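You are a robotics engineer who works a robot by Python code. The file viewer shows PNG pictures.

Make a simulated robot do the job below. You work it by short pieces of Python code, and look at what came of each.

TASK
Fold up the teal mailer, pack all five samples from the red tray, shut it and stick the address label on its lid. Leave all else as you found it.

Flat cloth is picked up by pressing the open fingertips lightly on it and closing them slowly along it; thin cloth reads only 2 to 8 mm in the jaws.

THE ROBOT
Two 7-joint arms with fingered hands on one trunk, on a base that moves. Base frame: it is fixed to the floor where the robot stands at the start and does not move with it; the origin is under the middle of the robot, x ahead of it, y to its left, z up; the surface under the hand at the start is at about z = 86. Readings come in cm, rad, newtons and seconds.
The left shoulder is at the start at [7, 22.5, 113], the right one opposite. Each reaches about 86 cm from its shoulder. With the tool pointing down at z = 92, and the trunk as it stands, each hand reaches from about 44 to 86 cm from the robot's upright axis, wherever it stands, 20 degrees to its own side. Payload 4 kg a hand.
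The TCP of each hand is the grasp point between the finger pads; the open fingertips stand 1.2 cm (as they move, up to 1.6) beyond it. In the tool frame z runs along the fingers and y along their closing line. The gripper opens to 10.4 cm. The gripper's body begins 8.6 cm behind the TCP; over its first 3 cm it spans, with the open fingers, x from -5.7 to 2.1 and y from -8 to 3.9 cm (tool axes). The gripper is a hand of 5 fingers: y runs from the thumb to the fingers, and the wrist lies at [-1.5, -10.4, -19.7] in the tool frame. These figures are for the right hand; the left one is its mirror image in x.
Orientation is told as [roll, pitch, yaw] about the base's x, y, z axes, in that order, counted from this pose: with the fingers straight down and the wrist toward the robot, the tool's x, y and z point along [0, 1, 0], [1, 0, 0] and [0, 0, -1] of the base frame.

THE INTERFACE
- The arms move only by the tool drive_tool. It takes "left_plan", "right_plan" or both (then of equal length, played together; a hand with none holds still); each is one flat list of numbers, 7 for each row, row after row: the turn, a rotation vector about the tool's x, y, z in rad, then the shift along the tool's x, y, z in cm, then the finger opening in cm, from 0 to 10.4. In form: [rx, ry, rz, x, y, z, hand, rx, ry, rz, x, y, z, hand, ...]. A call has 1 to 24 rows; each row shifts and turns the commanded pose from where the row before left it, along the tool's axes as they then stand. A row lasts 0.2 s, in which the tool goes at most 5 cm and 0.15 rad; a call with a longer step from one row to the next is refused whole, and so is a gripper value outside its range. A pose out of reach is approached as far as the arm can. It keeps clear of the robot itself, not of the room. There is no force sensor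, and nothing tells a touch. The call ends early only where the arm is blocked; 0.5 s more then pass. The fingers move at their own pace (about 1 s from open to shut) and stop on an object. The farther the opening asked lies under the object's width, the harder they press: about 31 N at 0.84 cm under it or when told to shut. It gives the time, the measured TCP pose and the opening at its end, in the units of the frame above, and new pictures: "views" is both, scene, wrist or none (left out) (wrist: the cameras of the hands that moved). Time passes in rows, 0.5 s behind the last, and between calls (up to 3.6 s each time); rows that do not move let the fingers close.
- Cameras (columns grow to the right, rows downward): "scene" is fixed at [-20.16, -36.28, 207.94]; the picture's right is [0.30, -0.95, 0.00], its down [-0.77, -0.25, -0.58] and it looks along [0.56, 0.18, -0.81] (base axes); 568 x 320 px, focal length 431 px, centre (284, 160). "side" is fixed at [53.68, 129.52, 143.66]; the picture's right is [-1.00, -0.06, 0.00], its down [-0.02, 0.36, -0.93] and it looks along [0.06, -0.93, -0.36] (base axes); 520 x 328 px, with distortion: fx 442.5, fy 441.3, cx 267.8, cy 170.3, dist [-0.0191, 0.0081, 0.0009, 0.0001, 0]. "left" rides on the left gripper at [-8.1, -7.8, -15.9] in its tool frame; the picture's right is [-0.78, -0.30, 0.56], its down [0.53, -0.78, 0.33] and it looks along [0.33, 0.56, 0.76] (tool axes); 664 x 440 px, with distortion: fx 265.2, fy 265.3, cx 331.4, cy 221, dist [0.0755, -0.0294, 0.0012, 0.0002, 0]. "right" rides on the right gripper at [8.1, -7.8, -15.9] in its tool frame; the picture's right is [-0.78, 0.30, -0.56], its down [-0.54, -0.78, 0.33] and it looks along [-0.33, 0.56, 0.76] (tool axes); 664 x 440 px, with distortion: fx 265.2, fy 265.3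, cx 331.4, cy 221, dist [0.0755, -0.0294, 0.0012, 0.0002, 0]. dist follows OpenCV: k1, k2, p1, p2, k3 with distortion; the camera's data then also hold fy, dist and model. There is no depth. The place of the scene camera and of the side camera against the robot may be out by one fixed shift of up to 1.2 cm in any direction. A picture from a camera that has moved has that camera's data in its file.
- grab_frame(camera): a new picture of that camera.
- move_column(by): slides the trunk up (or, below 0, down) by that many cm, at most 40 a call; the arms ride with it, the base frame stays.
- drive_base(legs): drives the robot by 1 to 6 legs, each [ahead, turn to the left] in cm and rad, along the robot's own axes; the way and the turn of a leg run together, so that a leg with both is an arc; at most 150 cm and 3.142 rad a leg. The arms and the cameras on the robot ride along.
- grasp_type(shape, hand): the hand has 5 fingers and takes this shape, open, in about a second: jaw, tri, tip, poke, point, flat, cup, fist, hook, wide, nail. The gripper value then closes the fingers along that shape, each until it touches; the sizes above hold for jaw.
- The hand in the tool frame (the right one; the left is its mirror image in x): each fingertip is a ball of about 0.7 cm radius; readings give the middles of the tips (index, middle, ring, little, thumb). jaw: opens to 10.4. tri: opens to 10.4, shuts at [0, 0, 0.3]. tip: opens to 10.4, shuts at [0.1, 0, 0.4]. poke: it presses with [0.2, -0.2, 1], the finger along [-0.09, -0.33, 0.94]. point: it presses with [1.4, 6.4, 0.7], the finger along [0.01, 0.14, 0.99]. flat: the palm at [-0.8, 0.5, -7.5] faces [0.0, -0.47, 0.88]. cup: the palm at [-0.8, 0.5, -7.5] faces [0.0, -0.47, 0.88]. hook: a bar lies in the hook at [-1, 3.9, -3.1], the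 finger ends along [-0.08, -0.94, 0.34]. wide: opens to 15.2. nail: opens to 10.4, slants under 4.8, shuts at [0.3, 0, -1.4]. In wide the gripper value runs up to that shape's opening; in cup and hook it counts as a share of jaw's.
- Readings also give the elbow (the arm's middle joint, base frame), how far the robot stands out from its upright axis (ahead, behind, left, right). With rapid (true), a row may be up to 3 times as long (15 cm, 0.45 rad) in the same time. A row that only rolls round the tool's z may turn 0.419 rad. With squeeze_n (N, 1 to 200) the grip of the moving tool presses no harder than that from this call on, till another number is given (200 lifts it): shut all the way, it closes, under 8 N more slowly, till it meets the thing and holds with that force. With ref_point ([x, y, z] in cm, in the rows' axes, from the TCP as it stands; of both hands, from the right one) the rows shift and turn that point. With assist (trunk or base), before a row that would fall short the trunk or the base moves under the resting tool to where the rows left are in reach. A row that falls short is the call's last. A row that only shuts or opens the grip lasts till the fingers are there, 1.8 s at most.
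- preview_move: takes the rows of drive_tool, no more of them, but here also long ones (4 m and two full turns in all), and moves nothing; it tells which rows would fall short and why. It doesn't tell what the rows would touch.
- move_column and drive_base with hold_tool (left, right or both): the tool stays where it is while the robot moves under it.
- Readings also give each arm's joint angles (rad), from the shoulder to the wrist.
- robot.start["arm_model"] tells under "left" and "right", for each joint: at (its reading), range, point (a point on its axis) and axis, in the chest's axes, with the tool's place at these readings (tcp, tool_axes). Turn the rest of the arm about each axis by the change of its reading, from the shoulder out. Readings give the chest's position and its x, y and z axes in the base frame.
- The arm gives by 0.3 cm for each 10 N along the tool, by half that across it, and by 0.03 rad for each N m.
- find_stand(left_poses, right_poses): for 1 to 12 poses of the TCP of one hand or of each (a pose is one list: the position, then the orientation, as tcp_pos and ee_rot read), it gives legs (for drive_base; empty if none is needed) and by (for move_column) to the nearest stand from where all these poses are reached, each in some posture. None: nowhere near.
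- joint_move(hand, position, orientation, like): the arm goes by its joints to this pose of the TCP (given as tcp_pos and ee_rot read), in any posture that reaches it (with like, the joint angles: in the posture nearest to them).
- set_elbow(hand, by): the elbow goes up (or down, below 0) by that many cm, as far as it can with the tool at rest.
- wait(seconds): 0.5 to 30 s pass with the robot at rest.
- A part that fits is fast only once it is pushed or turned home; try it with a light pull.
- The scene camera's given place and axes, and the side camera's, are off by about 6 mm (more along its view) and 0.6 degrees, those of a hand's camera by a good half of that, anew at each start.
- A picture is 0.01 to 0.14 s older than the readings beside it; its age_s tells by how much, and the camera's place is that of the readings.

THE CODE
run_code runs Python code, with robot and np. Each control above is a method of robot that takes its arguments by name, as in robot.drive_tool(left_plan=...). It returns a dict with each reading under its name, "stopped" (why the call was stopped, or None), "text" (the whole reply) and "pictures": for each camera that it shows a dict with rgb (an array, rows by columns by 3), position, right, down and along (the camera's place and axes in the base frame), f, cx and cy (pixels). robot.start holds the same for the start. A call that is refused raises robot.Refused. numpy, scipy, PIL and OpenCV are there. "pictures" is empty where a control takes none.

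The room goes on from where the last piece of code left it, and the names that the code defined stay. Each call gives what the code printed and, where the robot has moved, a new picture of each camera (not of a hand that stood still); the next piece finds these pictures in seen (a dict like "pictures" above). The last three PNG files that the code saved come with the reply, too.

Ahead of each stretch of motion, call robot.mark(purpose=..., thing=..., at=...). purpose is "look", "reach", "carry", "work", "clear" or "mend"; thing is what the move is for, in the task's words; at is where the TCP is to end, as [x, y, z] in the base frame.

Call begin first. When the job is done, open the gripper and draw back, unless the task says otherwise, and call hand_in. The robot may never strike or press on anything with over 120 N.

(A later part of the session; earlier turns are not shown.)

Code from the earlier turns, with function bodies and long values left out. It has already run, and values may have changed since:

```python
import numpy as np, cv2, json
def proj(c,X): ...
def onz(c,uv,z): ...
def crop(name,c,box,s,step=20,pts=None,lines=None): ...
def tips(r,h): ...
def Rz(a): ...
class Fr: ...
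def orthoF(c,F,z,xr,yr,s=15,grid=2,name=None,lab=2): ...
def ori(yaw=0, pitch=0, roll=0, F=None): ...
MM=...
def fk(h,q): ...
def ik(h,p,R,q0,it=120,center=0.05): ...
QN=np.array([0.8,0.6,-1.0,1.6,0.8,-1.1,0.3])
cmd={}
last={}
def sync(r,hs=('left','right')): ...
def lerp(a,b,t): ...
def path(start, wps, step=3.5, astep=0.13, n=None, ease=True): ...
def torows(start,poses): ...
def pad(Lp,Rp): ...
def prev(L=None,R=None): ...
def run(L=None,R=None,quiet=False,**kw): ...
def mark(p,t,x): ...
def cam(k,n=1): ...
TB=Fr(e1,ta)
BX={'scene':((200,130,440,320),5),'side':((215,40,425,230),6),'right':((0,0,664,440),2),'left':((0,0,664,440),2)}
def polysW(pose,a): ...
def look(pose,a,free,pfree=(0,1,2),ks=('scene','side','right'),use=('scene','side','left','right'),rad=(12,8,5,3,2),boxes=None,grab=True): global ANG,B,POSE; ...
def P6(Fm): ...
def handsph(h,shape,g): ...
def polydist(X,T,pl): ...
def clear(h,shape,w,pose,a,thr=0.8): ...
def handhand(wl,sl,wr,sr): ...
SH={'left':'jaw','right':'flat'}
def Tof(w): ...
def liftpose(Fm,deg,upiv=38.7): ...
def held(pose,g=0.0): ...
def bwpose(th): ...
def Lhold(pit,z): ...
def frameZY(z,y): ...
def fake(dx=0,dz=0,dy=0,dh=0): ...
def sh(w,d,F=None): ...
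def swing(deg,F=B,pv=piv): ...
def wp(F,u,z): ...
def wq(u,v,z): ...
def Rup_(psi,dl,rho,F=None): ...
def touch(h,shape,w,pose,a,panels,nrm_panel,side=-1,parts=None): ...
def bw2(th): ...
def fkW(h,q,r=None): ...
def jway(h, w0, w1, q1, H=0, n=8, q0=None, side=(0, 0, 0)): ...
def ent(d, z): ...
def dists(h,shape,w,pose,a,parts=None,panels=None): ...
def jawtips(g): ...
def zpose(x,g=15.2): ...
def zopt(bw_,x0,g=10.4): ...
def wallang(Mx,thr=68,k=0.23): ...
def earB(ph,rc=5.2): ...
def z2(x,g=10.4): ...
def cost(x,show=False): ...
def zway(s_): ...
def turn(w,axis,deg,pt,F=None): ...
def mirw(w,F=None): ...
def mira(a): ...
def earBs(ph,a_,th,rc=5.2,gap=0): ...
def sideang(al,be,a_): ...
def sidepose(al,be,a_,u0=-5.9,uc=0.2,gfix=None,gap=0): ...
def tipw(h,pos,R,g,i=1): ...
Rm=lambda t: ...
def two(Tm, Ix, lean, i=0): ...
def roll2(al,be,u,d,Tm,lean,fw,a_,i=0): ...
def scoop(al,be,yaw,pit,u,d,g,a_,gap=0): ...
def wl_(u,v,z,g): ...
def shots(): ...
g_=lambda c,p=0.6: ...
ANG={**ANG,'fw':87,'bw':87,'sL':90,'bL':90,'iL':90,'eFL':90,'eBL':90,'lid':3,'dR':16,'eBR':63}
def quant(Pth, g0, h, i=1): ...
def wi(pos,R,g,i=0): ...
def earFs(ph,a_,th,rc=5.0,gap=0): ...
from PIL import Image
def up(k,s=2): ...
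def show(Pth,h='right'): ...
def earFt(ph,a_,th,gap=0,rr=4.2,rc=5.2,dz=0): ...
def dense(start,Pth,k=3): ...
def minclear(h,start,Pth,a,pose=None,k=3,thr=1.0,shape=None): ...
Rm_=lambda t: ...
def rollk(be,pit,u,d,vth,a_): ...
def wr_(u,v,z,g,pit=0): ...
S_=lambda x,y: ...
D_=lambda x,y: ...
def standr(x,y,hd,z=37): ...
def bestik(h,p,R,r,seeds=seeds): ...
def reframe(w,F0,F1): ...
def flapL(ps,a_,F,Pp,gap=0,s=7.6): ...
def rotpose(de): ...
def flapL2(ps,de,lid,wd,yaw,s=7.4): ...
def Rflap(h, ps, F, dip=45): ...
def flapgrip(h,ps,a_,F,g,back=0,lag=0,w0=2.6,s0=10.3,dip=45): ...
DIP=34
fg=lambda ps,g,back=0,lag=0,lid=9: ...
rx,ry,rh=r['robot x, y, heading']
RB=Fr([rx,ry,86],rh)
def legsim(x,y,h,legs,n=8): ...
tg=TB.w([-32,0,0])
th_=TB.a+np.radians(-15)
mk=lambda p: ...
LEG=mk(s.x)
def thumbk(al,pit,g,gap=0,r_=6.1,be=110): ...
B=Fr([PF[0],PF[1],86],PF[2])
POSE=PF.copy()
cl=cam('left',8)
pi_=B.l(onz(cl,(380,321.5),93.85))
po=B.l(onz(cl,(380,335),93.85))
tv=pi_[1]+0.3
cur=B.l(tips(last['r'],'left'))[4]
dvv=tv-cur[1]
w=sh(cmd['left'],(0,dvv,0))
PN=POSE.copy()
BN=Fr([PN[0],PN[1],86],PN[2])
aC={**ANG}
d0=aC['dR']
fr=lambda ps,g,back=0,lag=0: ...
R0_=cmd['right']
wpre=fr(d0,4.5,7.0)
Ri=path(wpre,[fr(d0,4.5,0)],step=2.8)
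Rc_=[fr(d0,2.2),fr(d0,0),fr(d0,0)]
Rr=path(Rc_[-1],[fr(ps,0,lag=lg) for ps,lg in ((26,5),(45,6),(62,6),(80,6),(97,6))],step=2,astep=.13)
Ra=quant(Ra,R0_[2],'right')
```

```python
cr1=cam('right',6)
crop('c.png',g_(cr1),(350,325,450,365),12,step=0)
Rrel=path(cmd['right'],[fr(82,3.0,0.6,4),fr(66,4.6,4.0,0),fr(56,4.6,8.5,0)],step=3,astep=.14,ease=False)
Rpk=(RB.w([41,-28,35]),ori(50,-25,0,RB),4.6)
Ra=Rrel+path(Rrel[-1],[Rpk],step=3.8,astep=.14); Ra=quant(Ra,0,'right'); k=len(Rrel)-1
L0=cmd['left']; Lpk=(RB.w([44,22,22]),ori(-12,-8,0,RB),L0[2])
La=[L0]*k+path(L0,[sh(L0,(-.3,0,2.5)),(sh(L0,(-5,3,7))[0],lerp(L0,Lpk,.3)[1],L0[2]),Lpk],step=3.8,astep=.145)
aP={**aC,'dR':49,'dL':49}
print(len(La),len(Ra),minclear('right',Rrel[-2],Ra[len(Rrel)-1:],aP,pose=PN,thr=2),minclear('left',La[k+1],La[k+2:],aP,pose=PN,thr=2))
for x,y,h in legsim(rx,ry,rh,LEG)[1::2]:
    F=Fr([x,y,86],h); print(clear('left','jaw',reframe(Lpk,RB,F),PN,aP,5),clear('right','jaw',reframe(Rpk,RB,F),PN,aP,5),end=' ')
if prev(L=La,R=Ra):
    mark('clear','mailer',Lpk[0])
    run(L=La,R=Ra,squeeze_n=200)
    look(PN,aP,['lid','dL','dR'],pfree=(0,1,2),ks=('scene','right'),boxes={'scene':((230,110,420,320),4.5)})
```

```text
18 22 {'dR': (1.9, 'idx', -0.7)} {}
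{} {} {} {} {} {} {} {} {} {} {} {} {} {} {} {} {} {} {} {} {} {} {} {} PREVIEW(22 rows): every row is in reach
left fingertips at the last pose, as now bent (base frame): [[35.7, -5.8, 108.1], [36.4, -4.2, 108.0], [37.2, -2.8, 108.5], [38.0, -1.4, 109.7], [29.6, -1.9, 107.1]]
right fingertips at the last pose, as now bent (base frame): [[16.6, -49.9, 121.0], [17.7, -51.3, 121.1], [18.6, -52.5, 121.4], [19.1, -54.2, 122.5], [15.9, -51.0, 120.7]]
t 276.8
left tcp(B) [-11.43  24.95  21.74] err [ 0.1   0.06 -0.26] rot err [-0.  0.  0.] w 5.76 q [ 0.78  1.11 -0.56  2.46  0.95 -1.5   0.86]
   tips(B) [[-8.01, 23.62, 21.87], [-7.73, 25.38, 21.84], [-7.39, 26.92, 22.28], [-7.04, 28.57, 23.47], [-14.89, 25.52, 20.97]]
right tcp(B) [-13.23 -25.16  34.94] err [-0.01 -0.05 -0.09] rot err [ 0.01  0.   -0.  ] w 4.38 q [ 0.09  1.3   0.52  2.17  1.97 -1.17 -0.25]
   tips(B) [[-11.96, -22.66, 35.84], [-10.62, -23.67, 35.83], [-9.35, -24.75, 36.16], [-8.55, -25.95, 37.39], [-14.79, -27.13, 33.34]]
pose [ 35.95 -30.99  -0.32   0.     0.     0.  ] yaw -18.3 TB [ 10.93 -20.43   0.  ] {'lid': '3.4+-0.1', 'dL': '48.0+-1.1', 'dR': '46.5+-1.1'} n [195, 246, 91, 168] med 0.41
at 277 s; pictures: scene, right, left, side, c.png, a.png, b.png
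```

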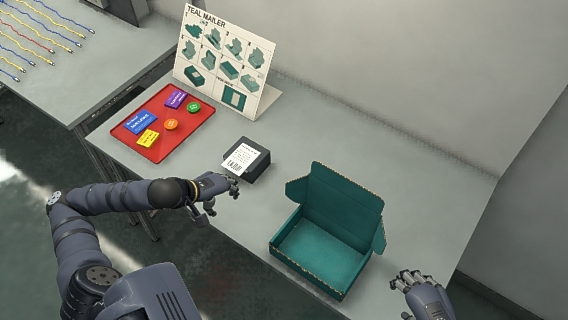

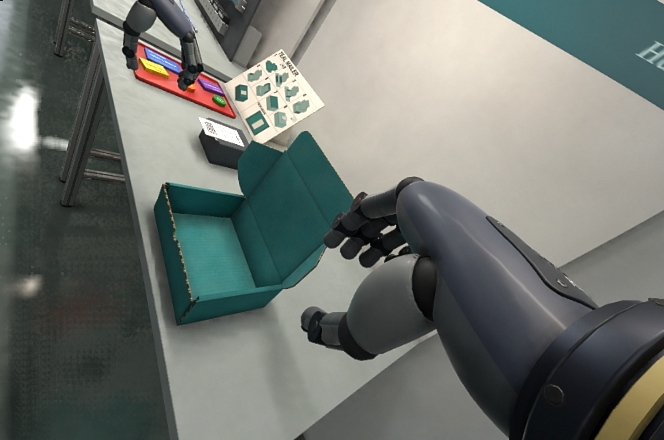

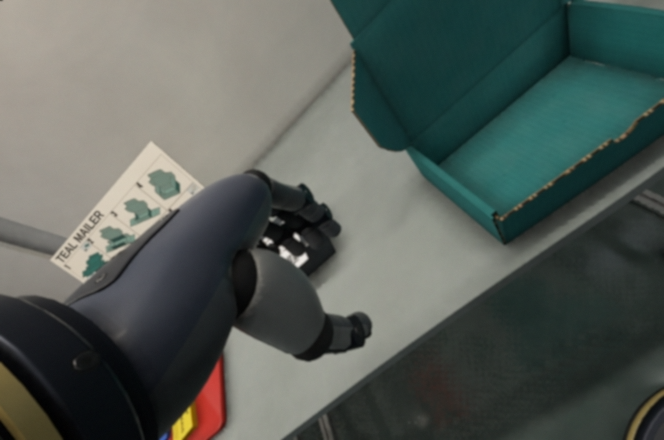

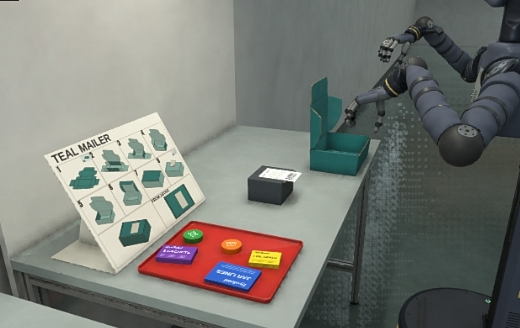

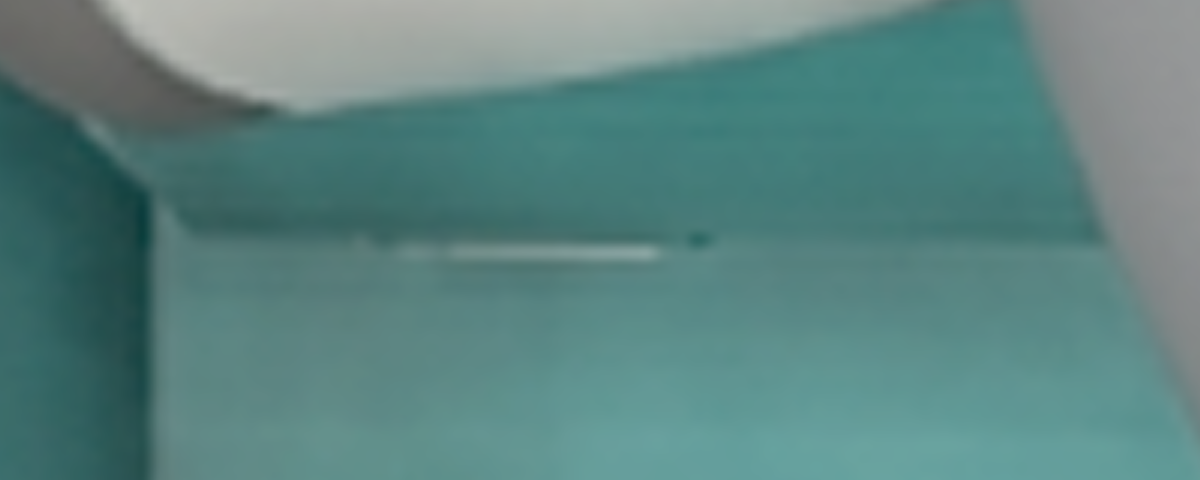

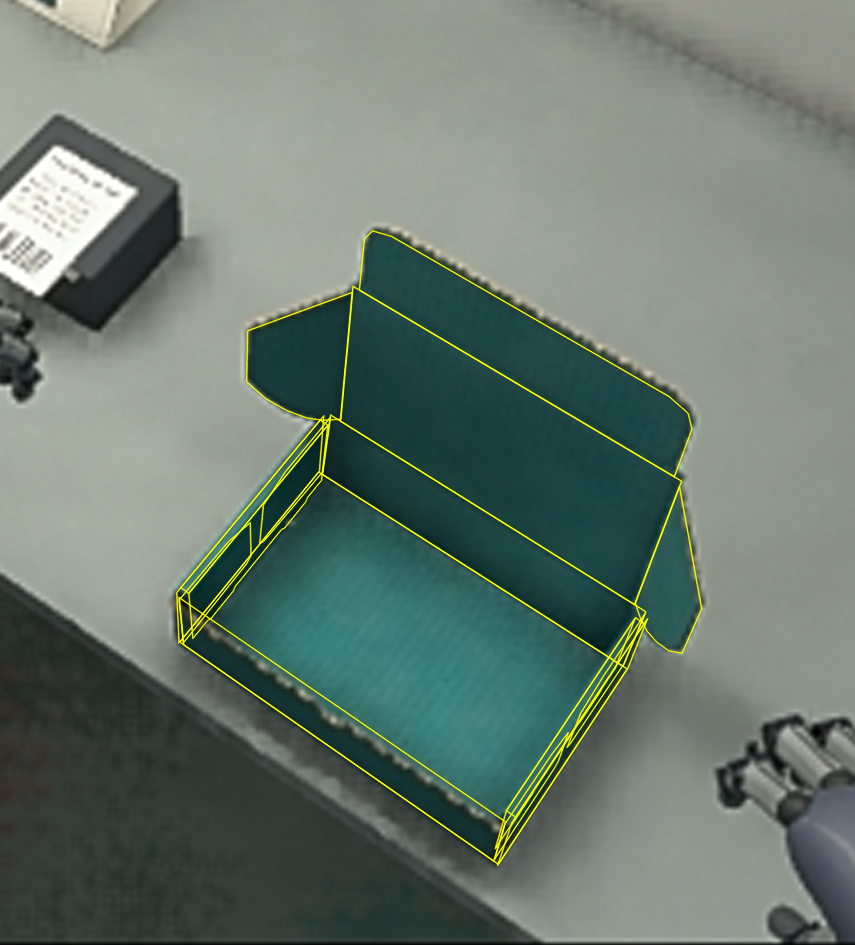

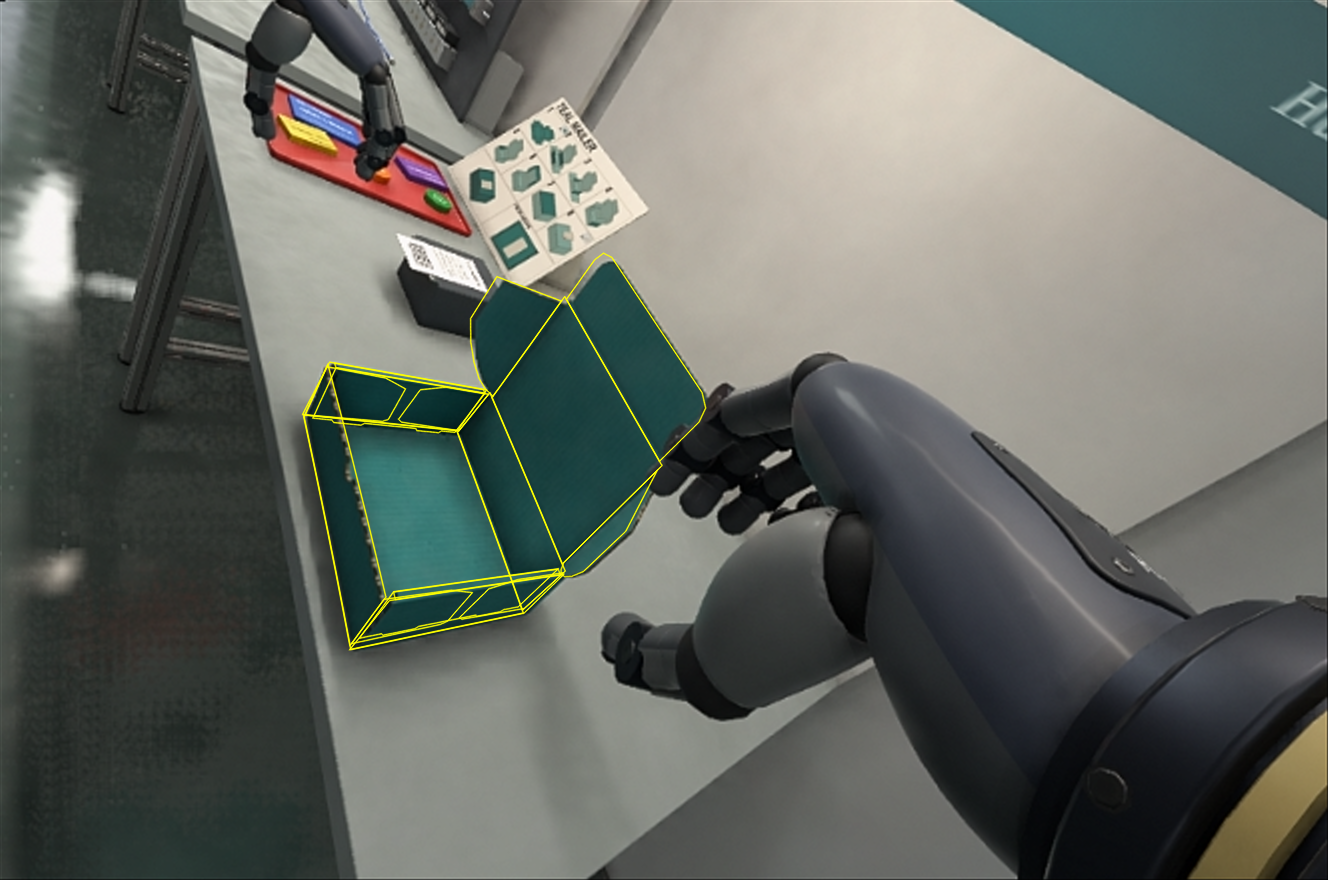

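```python
PN=POSE.copy(); BN=Fr([PN[0],PN[1],86],PN[2]); aP={**ANG}
rx,ry,rh=last['r']['robot x, y, heading']; RB=Fr([rx,ry,86],rh)
Fe=Fr(tg,th_)
mark('reach','samples on the red tray',reframe(cmd['left'],RB,Fe)[0])
r=robot.drive_base(legs=[[float(a),float(b)] for a,b in LEG]); last['r']=r
print(r['text'])
x,y,h=r['robot x, y, heading']; RB2=Fr([x,y,86],h); print(TB.l(RB2.o),np.degrees(h-TB.a))
for hh in ('left','right'):
    w=reframe(cmd[hh],RB,RB2); print(hh,w[0]-np.array(r[hh+'_tcp_pos']))
sync(r)
```

```text
time_s: 291.3
left_tcp_pos: [50.02, -1.72, 107.88]
left_ee_rot: [-0.003, -0.142, -0.732]
left_gripper_width: 5.76
left_shape: jaw
left_fingertips: [[-0.69, 3.59, 0.38], [1.09, 3.54, 0.39], [2.66, 3.66, -0.04], [4.35, 3.87, -1.22], [-0.07, -3.58, 0.27]]
left_joint angles: [0.777, 1.108, -0.555, 2.466, 0.944, -1.499, 0.864]
left_elbow: [43.13, 36.6, 113.24]
right_tcp_pos: [22.35, -43.45, 120.92]
right_ee_rot: [-0.001, -0.436, 0.342]
right_gripper_width: 4.38
right_shape: jaw
right_fingertips: [[0.58, 2.87, 0.36], [-1.1, 2.91, 0.38], [-2.77, 3.01, 0.05], [-4.13, 3.14, -1.26], [-0.02, -2.95, 0.38]]
right_joint angles: [0.065, 1.312, 0.534, 2.176, 1.974, -1.157, -0.25]
right_elbow: [-18.7, -50.37, 115.82]
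trunk travel left (down, up): [-72.6, 21.4]
robot x, y, heading: [0.9, 1.61, -0.527]
stands out: [50.7, 27.0, 59.2, 61.9]
chest position: [0.79, 1.53, 123.15]
chest axes: [[0.865, -0.5018, -0.0001], [0.5018, 0.865, -0.0002], [0.0002, 0.0001, 1.0]]
[-32.23   0.27   0.  ] -12.889571925550257
left [-0.03  0.22  0.12]
right [-0.04  0.26  0.11]
at 291 s; pictures: scene, right, left, side
```

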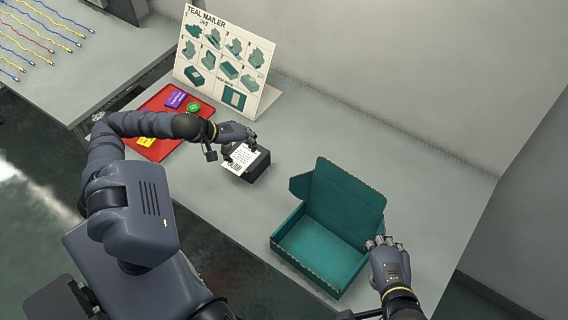

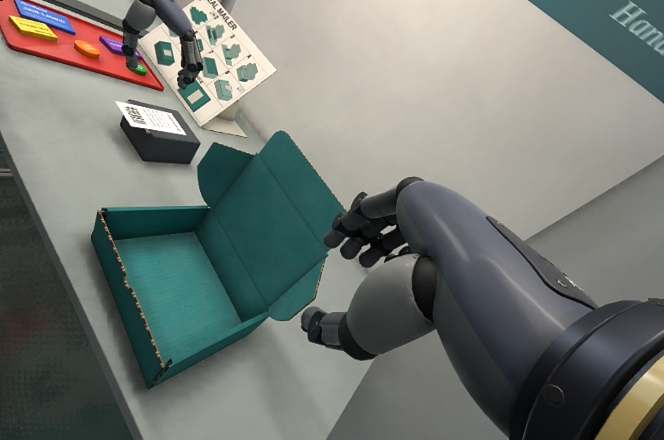

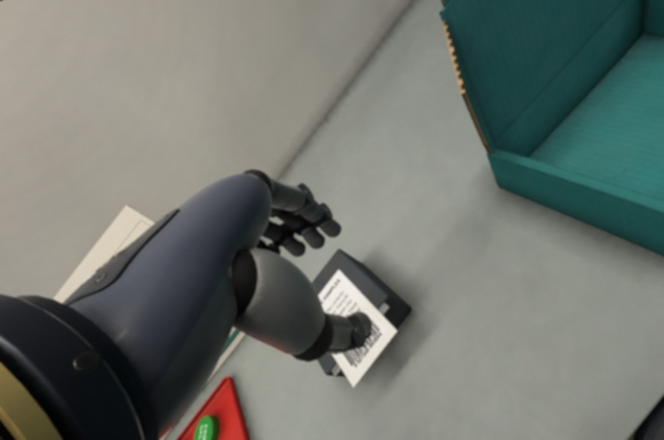

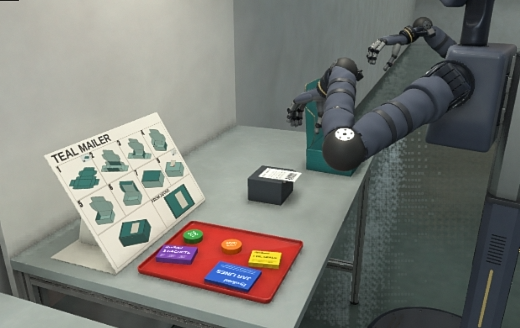

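```python
look(PN,aP,['lid','dL','dR'],pfree=(0,1,2),ks=('scene','right','left'),boxes={'scene':((230,110,420,320),4.5)})
```

```text
pose [ 36.84 -30.83  -0.38   0.     0.     0.  ] yaw -21.8 TB [ 11.73 -20.01   0.  ] {'lid': '1.1+-0.2', 'dL': '48.4+-0.7', 'dR': '55.5+-3.1'} n [159, 60, 50, 165] med 0.36
at 291 s; pictures: a.png, b.png, c.png
```

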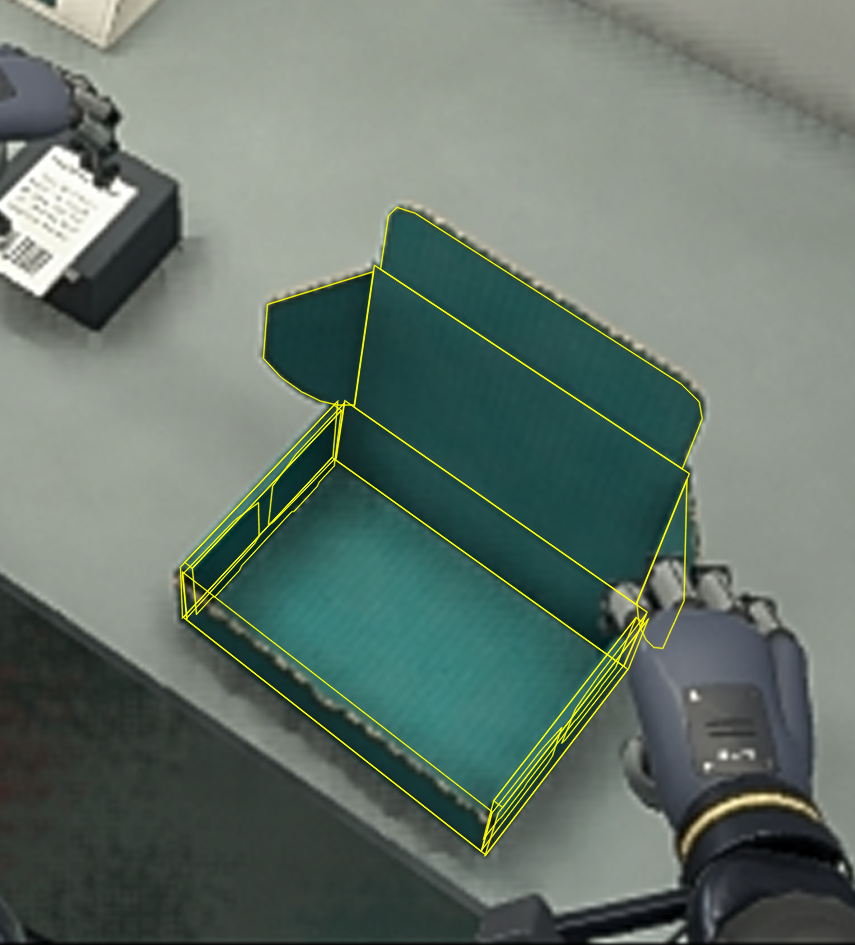

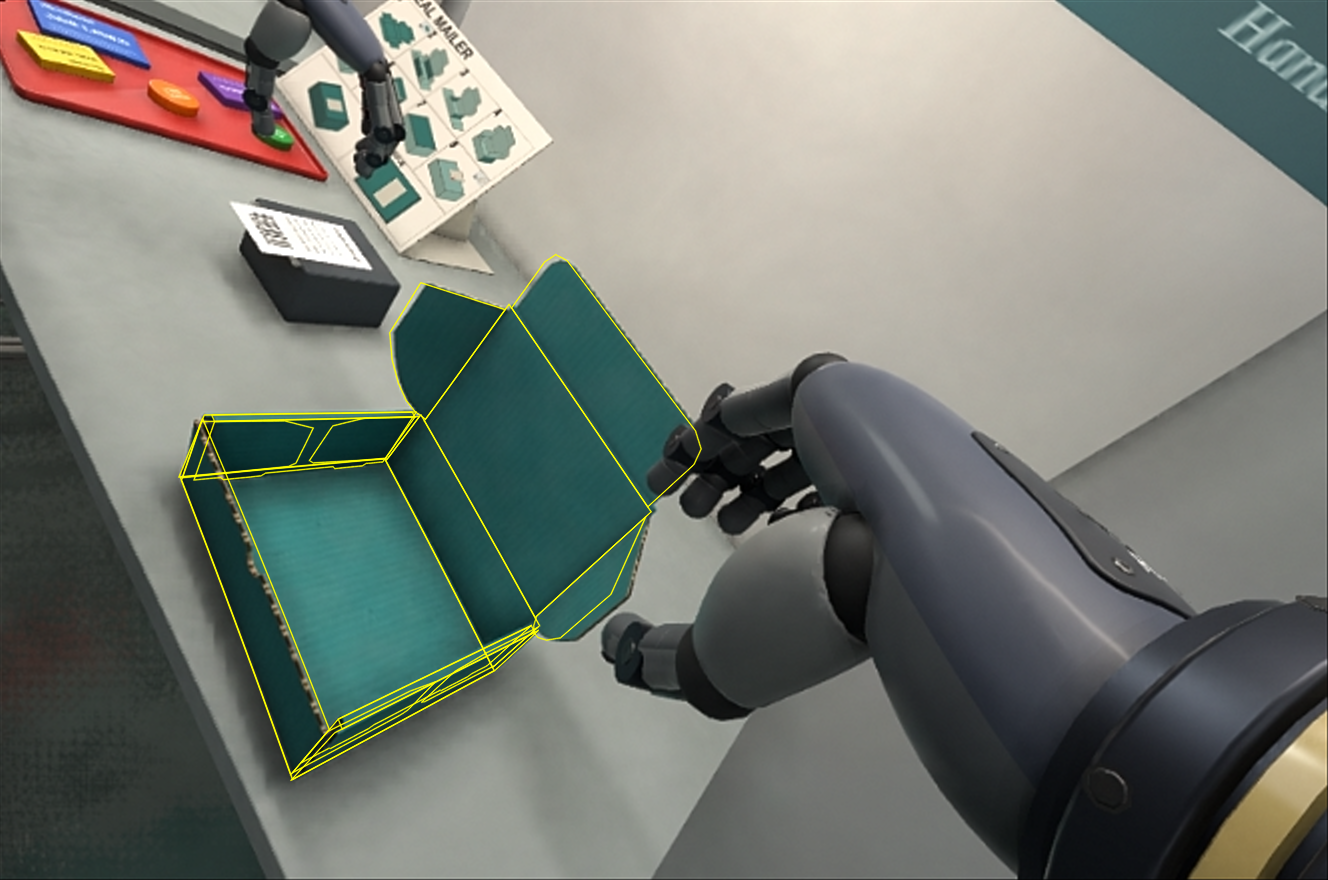

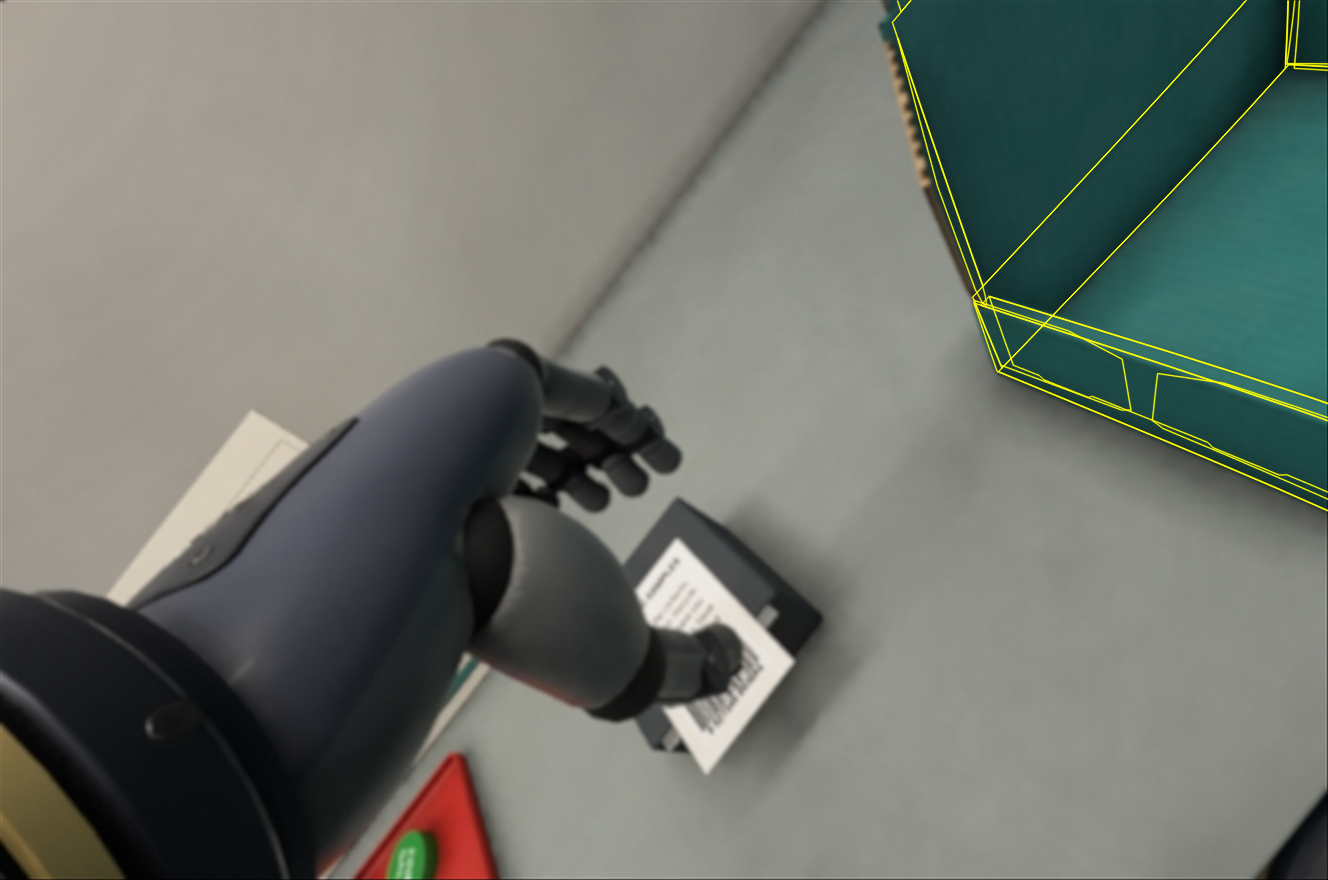

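```python
import inspect, time
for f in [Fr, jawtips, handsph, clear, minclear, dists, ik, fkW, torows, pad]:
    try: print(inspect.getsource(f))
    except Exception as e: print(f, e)
print(last['r']['text']); print(SH, QN, BX)
for k in ('scene','side','left'):
    last[k]=cam(k,3)
crop('a.png',last['scene'],(0,0,568,320),2.4,step=0,lines=polysW(POSE,ANG))
crop('b.png',last['side'],(0,0,520,328),2.4,step=0)
crop('c.png',g_(last['left'],0.8),(0,0,664,440),1.8,step=0)
```

```text
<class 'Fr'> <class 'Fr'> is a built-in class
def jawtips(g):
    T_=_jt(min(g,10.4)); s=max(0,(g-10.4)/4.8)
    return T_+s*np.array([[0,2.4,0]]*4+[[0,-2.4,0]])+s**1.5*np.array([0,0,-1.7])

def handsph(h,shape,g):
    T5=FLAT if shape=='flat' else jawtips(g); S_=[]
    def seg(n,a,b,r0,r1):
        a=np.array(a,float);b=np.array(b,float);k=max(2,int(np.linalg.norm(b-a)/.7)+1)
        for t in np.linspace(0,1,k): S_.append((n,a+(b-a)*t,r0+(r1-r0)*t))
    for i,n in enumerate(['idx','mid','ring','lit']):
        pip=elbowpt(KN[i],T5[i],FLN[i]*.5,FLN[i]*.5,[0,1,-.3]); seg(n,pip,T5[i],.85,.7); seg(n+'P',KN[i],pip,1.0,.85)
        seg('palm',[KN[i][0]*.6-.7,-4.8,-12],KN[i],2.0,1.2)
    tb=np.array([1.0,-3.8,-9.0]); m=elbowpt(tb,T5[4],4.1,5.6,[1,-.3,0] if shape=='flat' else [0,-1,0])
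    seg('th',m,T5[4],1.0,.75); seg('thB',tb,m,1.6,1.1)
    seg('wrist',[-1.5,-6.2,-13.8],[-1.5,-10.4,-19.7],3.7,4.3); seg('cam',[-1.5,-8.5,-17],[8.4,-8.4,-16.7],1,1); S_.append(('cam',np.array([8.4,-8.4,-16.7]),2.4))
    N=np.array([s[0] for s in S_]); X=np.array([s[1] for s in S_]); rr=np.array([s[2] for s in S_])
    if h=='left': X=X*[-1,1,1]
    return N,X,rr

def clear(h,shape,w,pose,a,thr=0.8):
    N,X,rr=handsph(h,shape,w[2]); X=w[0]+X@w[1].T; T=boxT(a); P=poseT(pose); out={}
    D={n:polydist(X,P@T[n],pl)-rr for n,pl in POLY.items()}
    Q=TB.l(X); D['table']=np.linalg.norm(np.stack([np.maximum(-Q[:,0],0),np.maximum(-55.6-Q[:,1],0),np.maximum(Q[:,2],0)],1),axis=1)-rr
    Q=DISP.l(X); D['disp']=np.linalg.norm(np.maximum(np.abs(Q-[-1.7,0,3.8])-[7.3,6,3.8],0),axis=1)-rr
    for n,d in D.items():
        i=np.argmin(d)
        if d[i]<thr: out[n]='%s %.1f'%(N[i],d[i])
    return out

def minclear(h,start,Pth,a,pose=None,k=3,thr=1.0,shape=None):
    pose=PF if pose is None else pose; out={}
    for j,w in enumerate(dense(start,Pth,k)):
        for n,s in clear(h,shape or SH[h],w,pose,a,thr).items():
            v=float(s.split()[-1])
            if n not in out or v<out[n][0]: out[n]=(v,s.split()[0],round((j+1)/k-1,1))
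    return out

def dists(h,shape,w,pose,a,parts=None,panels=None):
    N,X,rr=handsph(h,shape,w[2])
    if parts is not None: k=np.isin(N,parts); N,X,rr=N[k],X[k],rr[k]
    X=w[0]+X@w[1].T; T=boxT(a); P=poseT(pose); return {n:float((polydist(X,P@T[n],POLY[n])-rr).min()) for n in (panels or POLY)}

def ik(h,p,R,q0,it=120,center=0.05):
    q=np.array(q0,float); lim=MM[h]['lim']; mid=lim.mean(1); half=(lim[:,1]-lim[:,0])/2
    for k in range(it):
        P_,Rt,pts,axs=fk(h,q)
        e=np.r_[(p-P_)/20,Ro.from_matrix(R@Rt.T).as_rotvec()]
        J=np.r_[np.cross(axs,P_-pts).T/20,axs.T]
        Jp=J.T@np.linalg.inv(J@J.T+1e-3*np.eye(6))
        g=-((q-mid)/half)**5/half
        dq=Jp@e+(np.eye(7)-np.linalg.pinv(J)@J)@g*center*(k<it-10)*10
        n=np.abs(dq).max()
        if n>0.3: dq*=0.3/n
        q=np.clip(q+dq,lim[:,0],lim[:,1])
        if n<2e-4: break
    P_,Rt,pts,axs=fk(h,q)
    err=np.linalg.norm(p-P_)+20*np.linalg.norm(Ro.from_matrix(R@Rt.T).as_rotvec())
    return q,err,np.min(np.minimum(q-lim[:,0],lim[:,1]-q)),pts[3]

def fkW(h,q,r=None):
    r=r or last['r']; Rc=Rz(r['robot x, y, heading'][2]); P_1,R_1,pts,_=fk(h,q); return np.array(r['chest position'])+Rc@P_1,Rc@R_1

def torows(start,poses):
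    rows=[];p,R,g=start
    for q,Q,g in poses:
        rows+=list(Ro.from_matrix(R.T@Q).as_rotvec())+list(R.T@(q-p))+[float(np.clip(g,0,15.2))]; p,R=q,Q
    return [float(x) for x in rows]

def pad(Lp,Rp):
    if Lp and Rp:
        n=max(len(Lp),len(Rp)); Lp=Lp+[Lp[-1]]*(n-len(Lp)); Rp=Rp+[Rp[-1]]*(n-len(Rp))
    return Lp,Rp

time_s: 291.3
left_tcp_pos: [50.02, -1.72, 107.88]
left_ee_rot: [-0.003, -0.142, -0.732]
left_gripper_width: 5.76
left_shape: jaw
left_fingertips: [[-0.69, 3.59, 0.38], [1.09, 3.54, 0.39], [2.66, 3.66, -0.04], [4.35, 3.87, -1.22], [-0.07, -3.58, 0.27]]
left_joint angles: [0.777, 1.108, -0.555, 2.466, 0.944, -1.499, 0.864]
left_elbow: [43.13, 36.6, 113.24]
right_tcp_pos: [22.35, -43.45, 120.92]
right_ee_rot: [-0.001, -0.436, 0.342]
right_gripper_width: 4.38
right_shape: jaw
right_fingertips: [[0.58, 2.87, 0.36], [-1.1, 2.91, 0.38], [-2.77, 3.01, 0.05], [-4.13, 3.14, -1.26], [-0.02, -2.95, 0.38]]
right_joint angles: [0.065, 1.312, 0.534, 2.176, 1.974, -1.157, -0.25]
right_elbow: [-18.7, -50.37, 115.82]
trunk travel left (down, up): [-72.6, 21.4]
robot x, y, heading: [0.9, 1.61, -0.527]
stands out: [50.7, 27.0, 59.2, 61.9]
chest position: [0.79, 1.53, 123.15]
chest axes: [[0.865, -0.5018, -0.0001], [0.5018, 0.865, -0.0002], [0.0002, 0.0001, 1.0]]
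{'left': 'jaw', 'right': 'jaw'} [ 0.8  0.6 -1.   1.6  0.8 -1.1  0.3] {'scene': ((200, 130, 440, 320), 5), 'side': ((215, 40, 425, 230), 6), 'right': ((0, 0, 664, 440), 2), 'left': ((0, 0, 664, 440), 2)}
at 291 s; pictures: a.png, b.png, c.png
```

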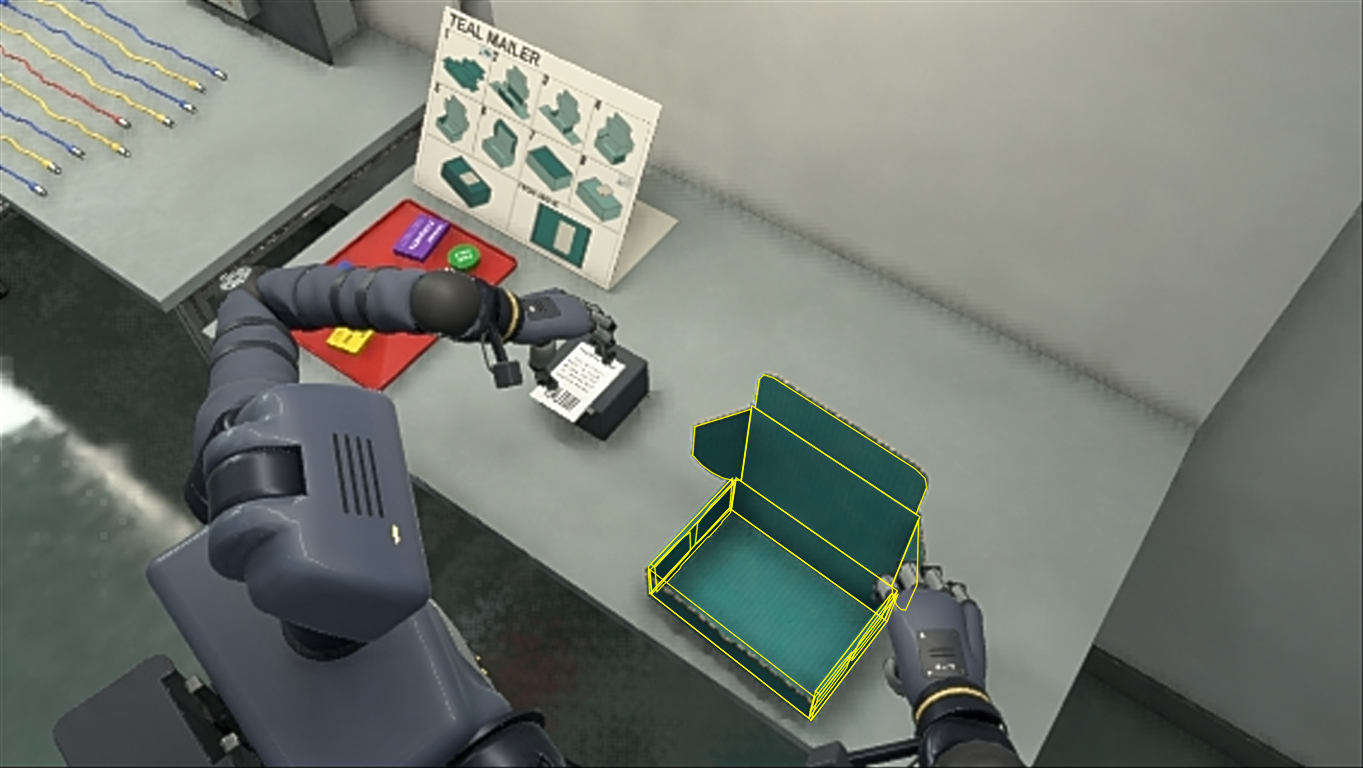

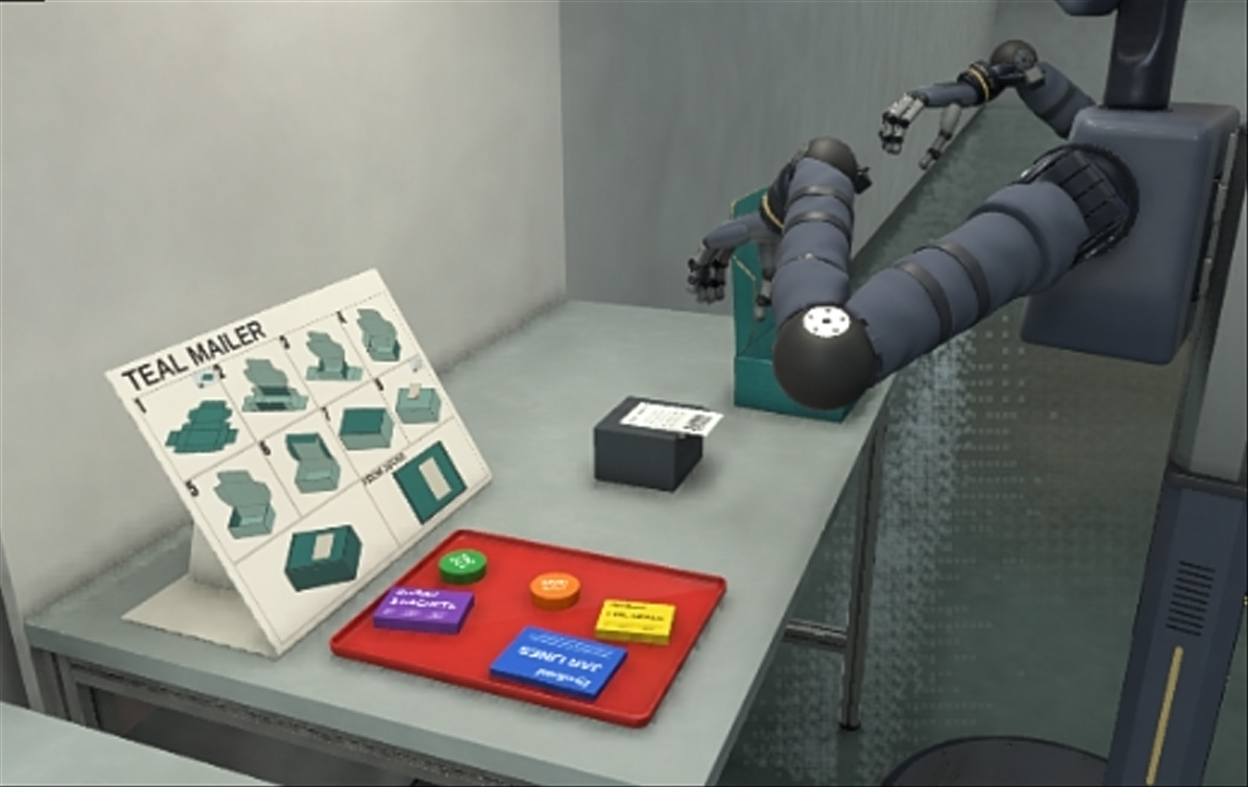

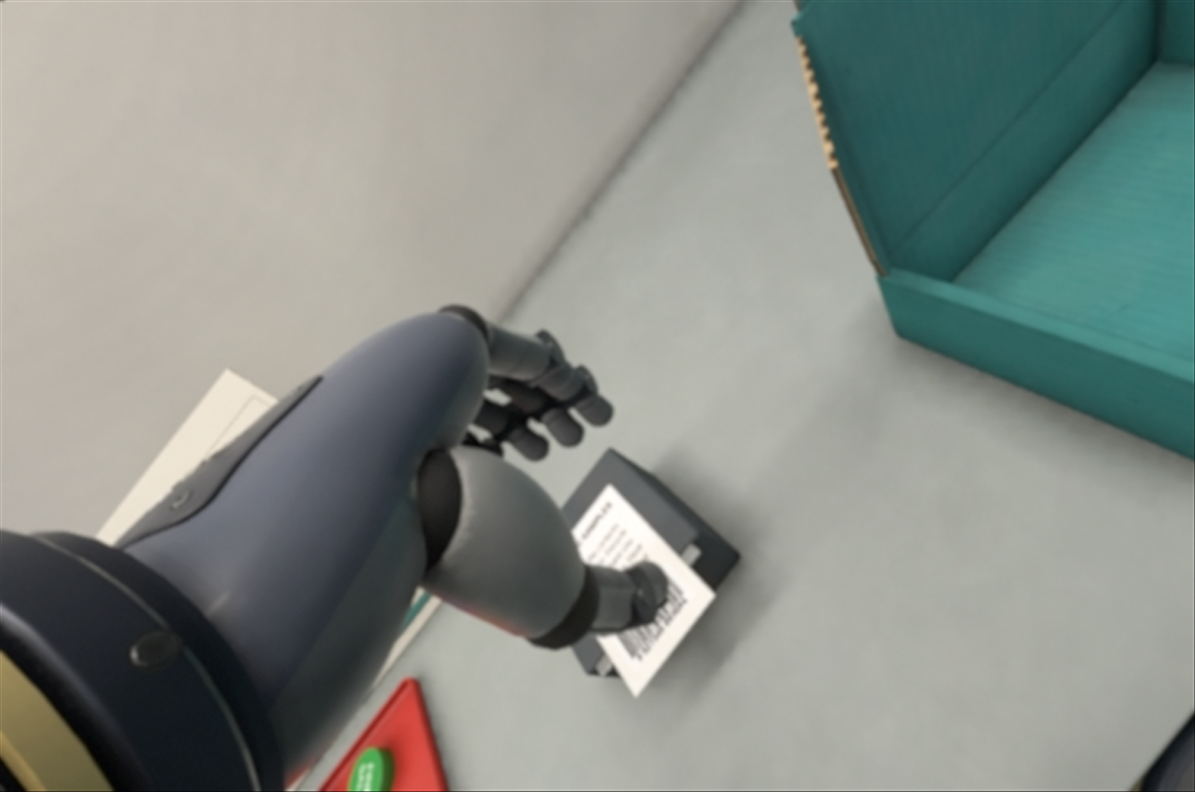

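```python
ANG['dR']=47.; PF=POSE.copy(); aP=dict(ANG); B=Fr([POSE[0],POSE[1],86],POSE[2])
def armpts(h,q,r=None):
    r=r or last['r']; Rc=Rz(r['robot x, y, heading'][2]); P_1,R_1,pts,_=fk(h,q); return np.array(r['chest position'])+np.array(pts)@Rc.T
r=last['r']; A_=armpts('left',r['left_joint angles']); print(TB.l(A_).round(1), r['left_elbow'])
def armsph(h,q,r=None):
    A=armpts(h,q,r); X=[];rr=[];N=[]
    for a,b,r0,r1,n in ((A[1],A[3],6,5.5,'upper'),(A[3],A[5],5.5,4.3,'fore')):
        for t in np.linspace(0,1,14): X.append(a+(b-a)*t); rr.append(r0+(r1-r0)*t); N.append(n)
    return np.array(N),np.array(X),np.array(rr)
def drawsph(name,c,X,rr,s=2.4):
    im=cv2.resize(np.ascontiguousarray(c['rgb']),None,fx=s,fy=s,interpolation=cv2.INTER_CUBIC)
    for x,q in zip(X,rr):
        u=proj(c,x); z=(x-c['position'])@c['along']; cv2.circle(im,(int(u[0]*s),int(u[1]*s)),int(q*c['f']/z*s),(255,255,0),1,cv2.LINE_AA)
    Image.fromarray(im).save(name)
N,X,rr=armsph('left',r['left_joint angles']); N2,X2,rr2=armsph('right',r['right_joint angles'])
drawsph('a.png',last['scene'],np.r_[X[::2],X[-1:],X2[::2]],np.r_[rr[::2],rr[-1:],rr2[::2]]); drawsph('b.png',last['side'],np.r_[X[::2],X[-1:]],np.r_[rr[::2],rr[-1:]])
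print(MM['left']['lim'])
```

```text
[[-22.1  13.7  37.2]
 [-20.5  20.5  37.2]
 [-15.5  28.5  34. ]
 [ -2.1  46.2  27.2]
 [  1.3  37.5  31.3]
 [  4.3  18.6  39.9]
 [  7.9  16.9  36. ]] [43.13, 36.6, 113.24]
[[-1.15  2.97]
 [-0.4   2.57]
 [-2.57  2.57]
 [ 0.03  2.51]
 [-2.86  2.86]
 [-2.01  2.01]
 [-3.    3.  ]]
at 291 s; pictures: a.png, b.png
```

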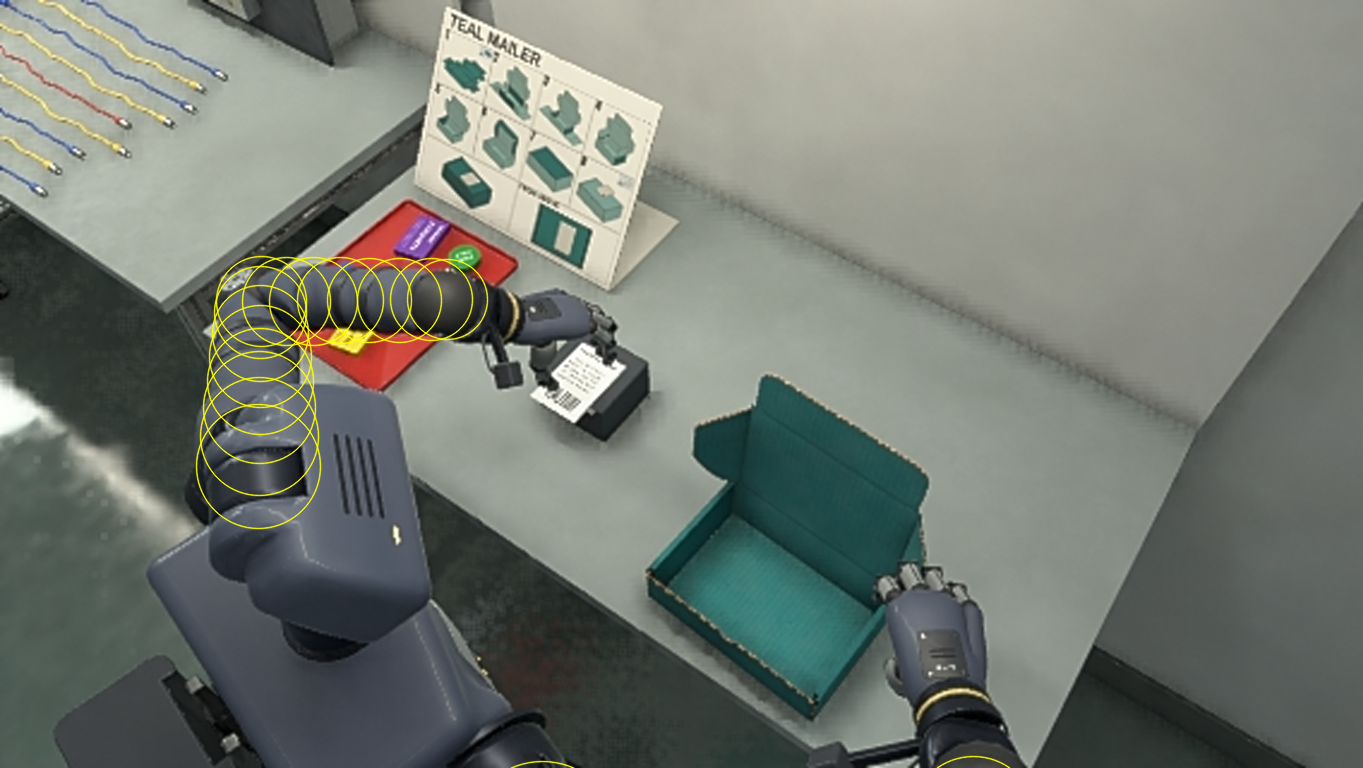

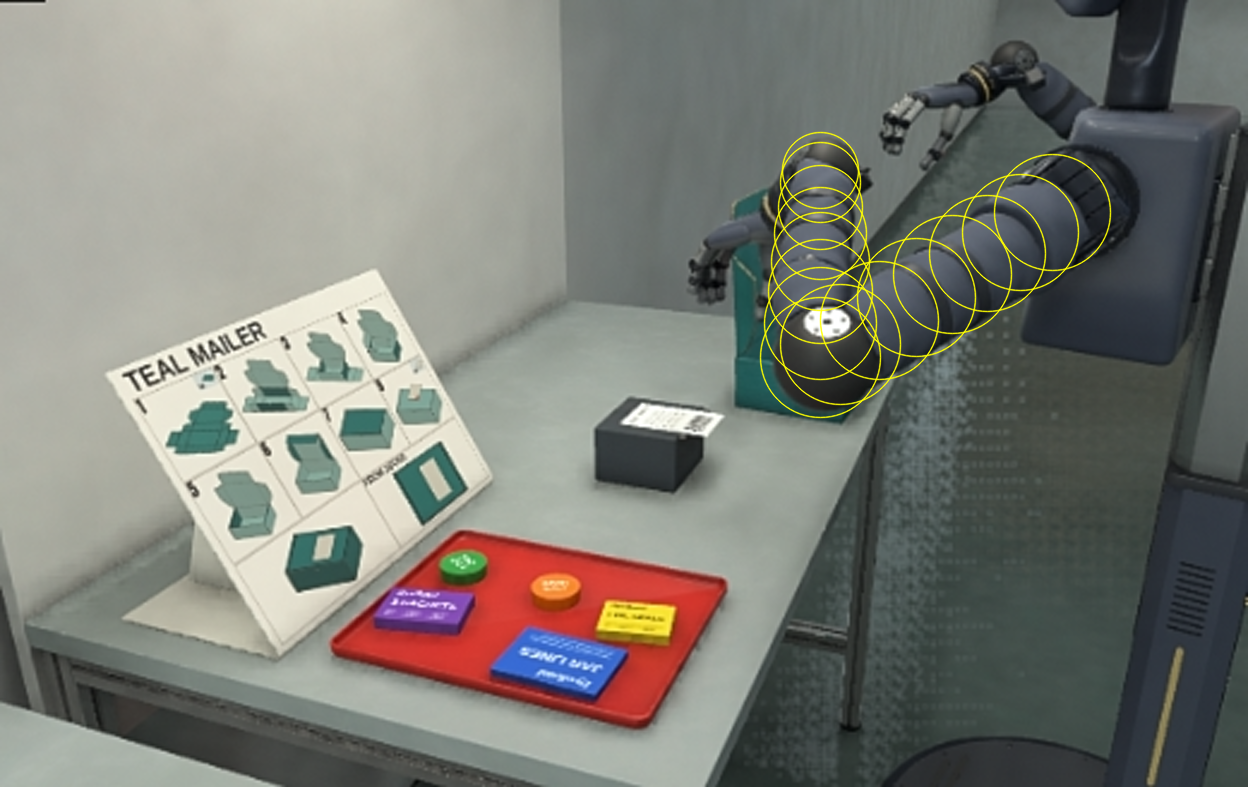

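```python
cs=cam('side',8)
orthoF(cs,TB,1.25,(2,44),(40,72),s=24,name='a.png')
crop('b.png',cs,(130,210,310,310),7,step=0)
print(TB.l(np.array([last['side']['position']])))
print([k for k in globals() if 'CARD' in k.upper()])
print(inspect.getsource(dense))
```

```text
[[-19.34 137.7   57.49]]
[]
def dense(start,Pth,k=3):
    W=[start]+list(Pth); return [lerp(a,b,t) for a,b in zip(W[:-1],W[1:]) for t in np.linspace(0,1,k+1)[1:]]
at 291 s; pictures: a.png, b.png
```

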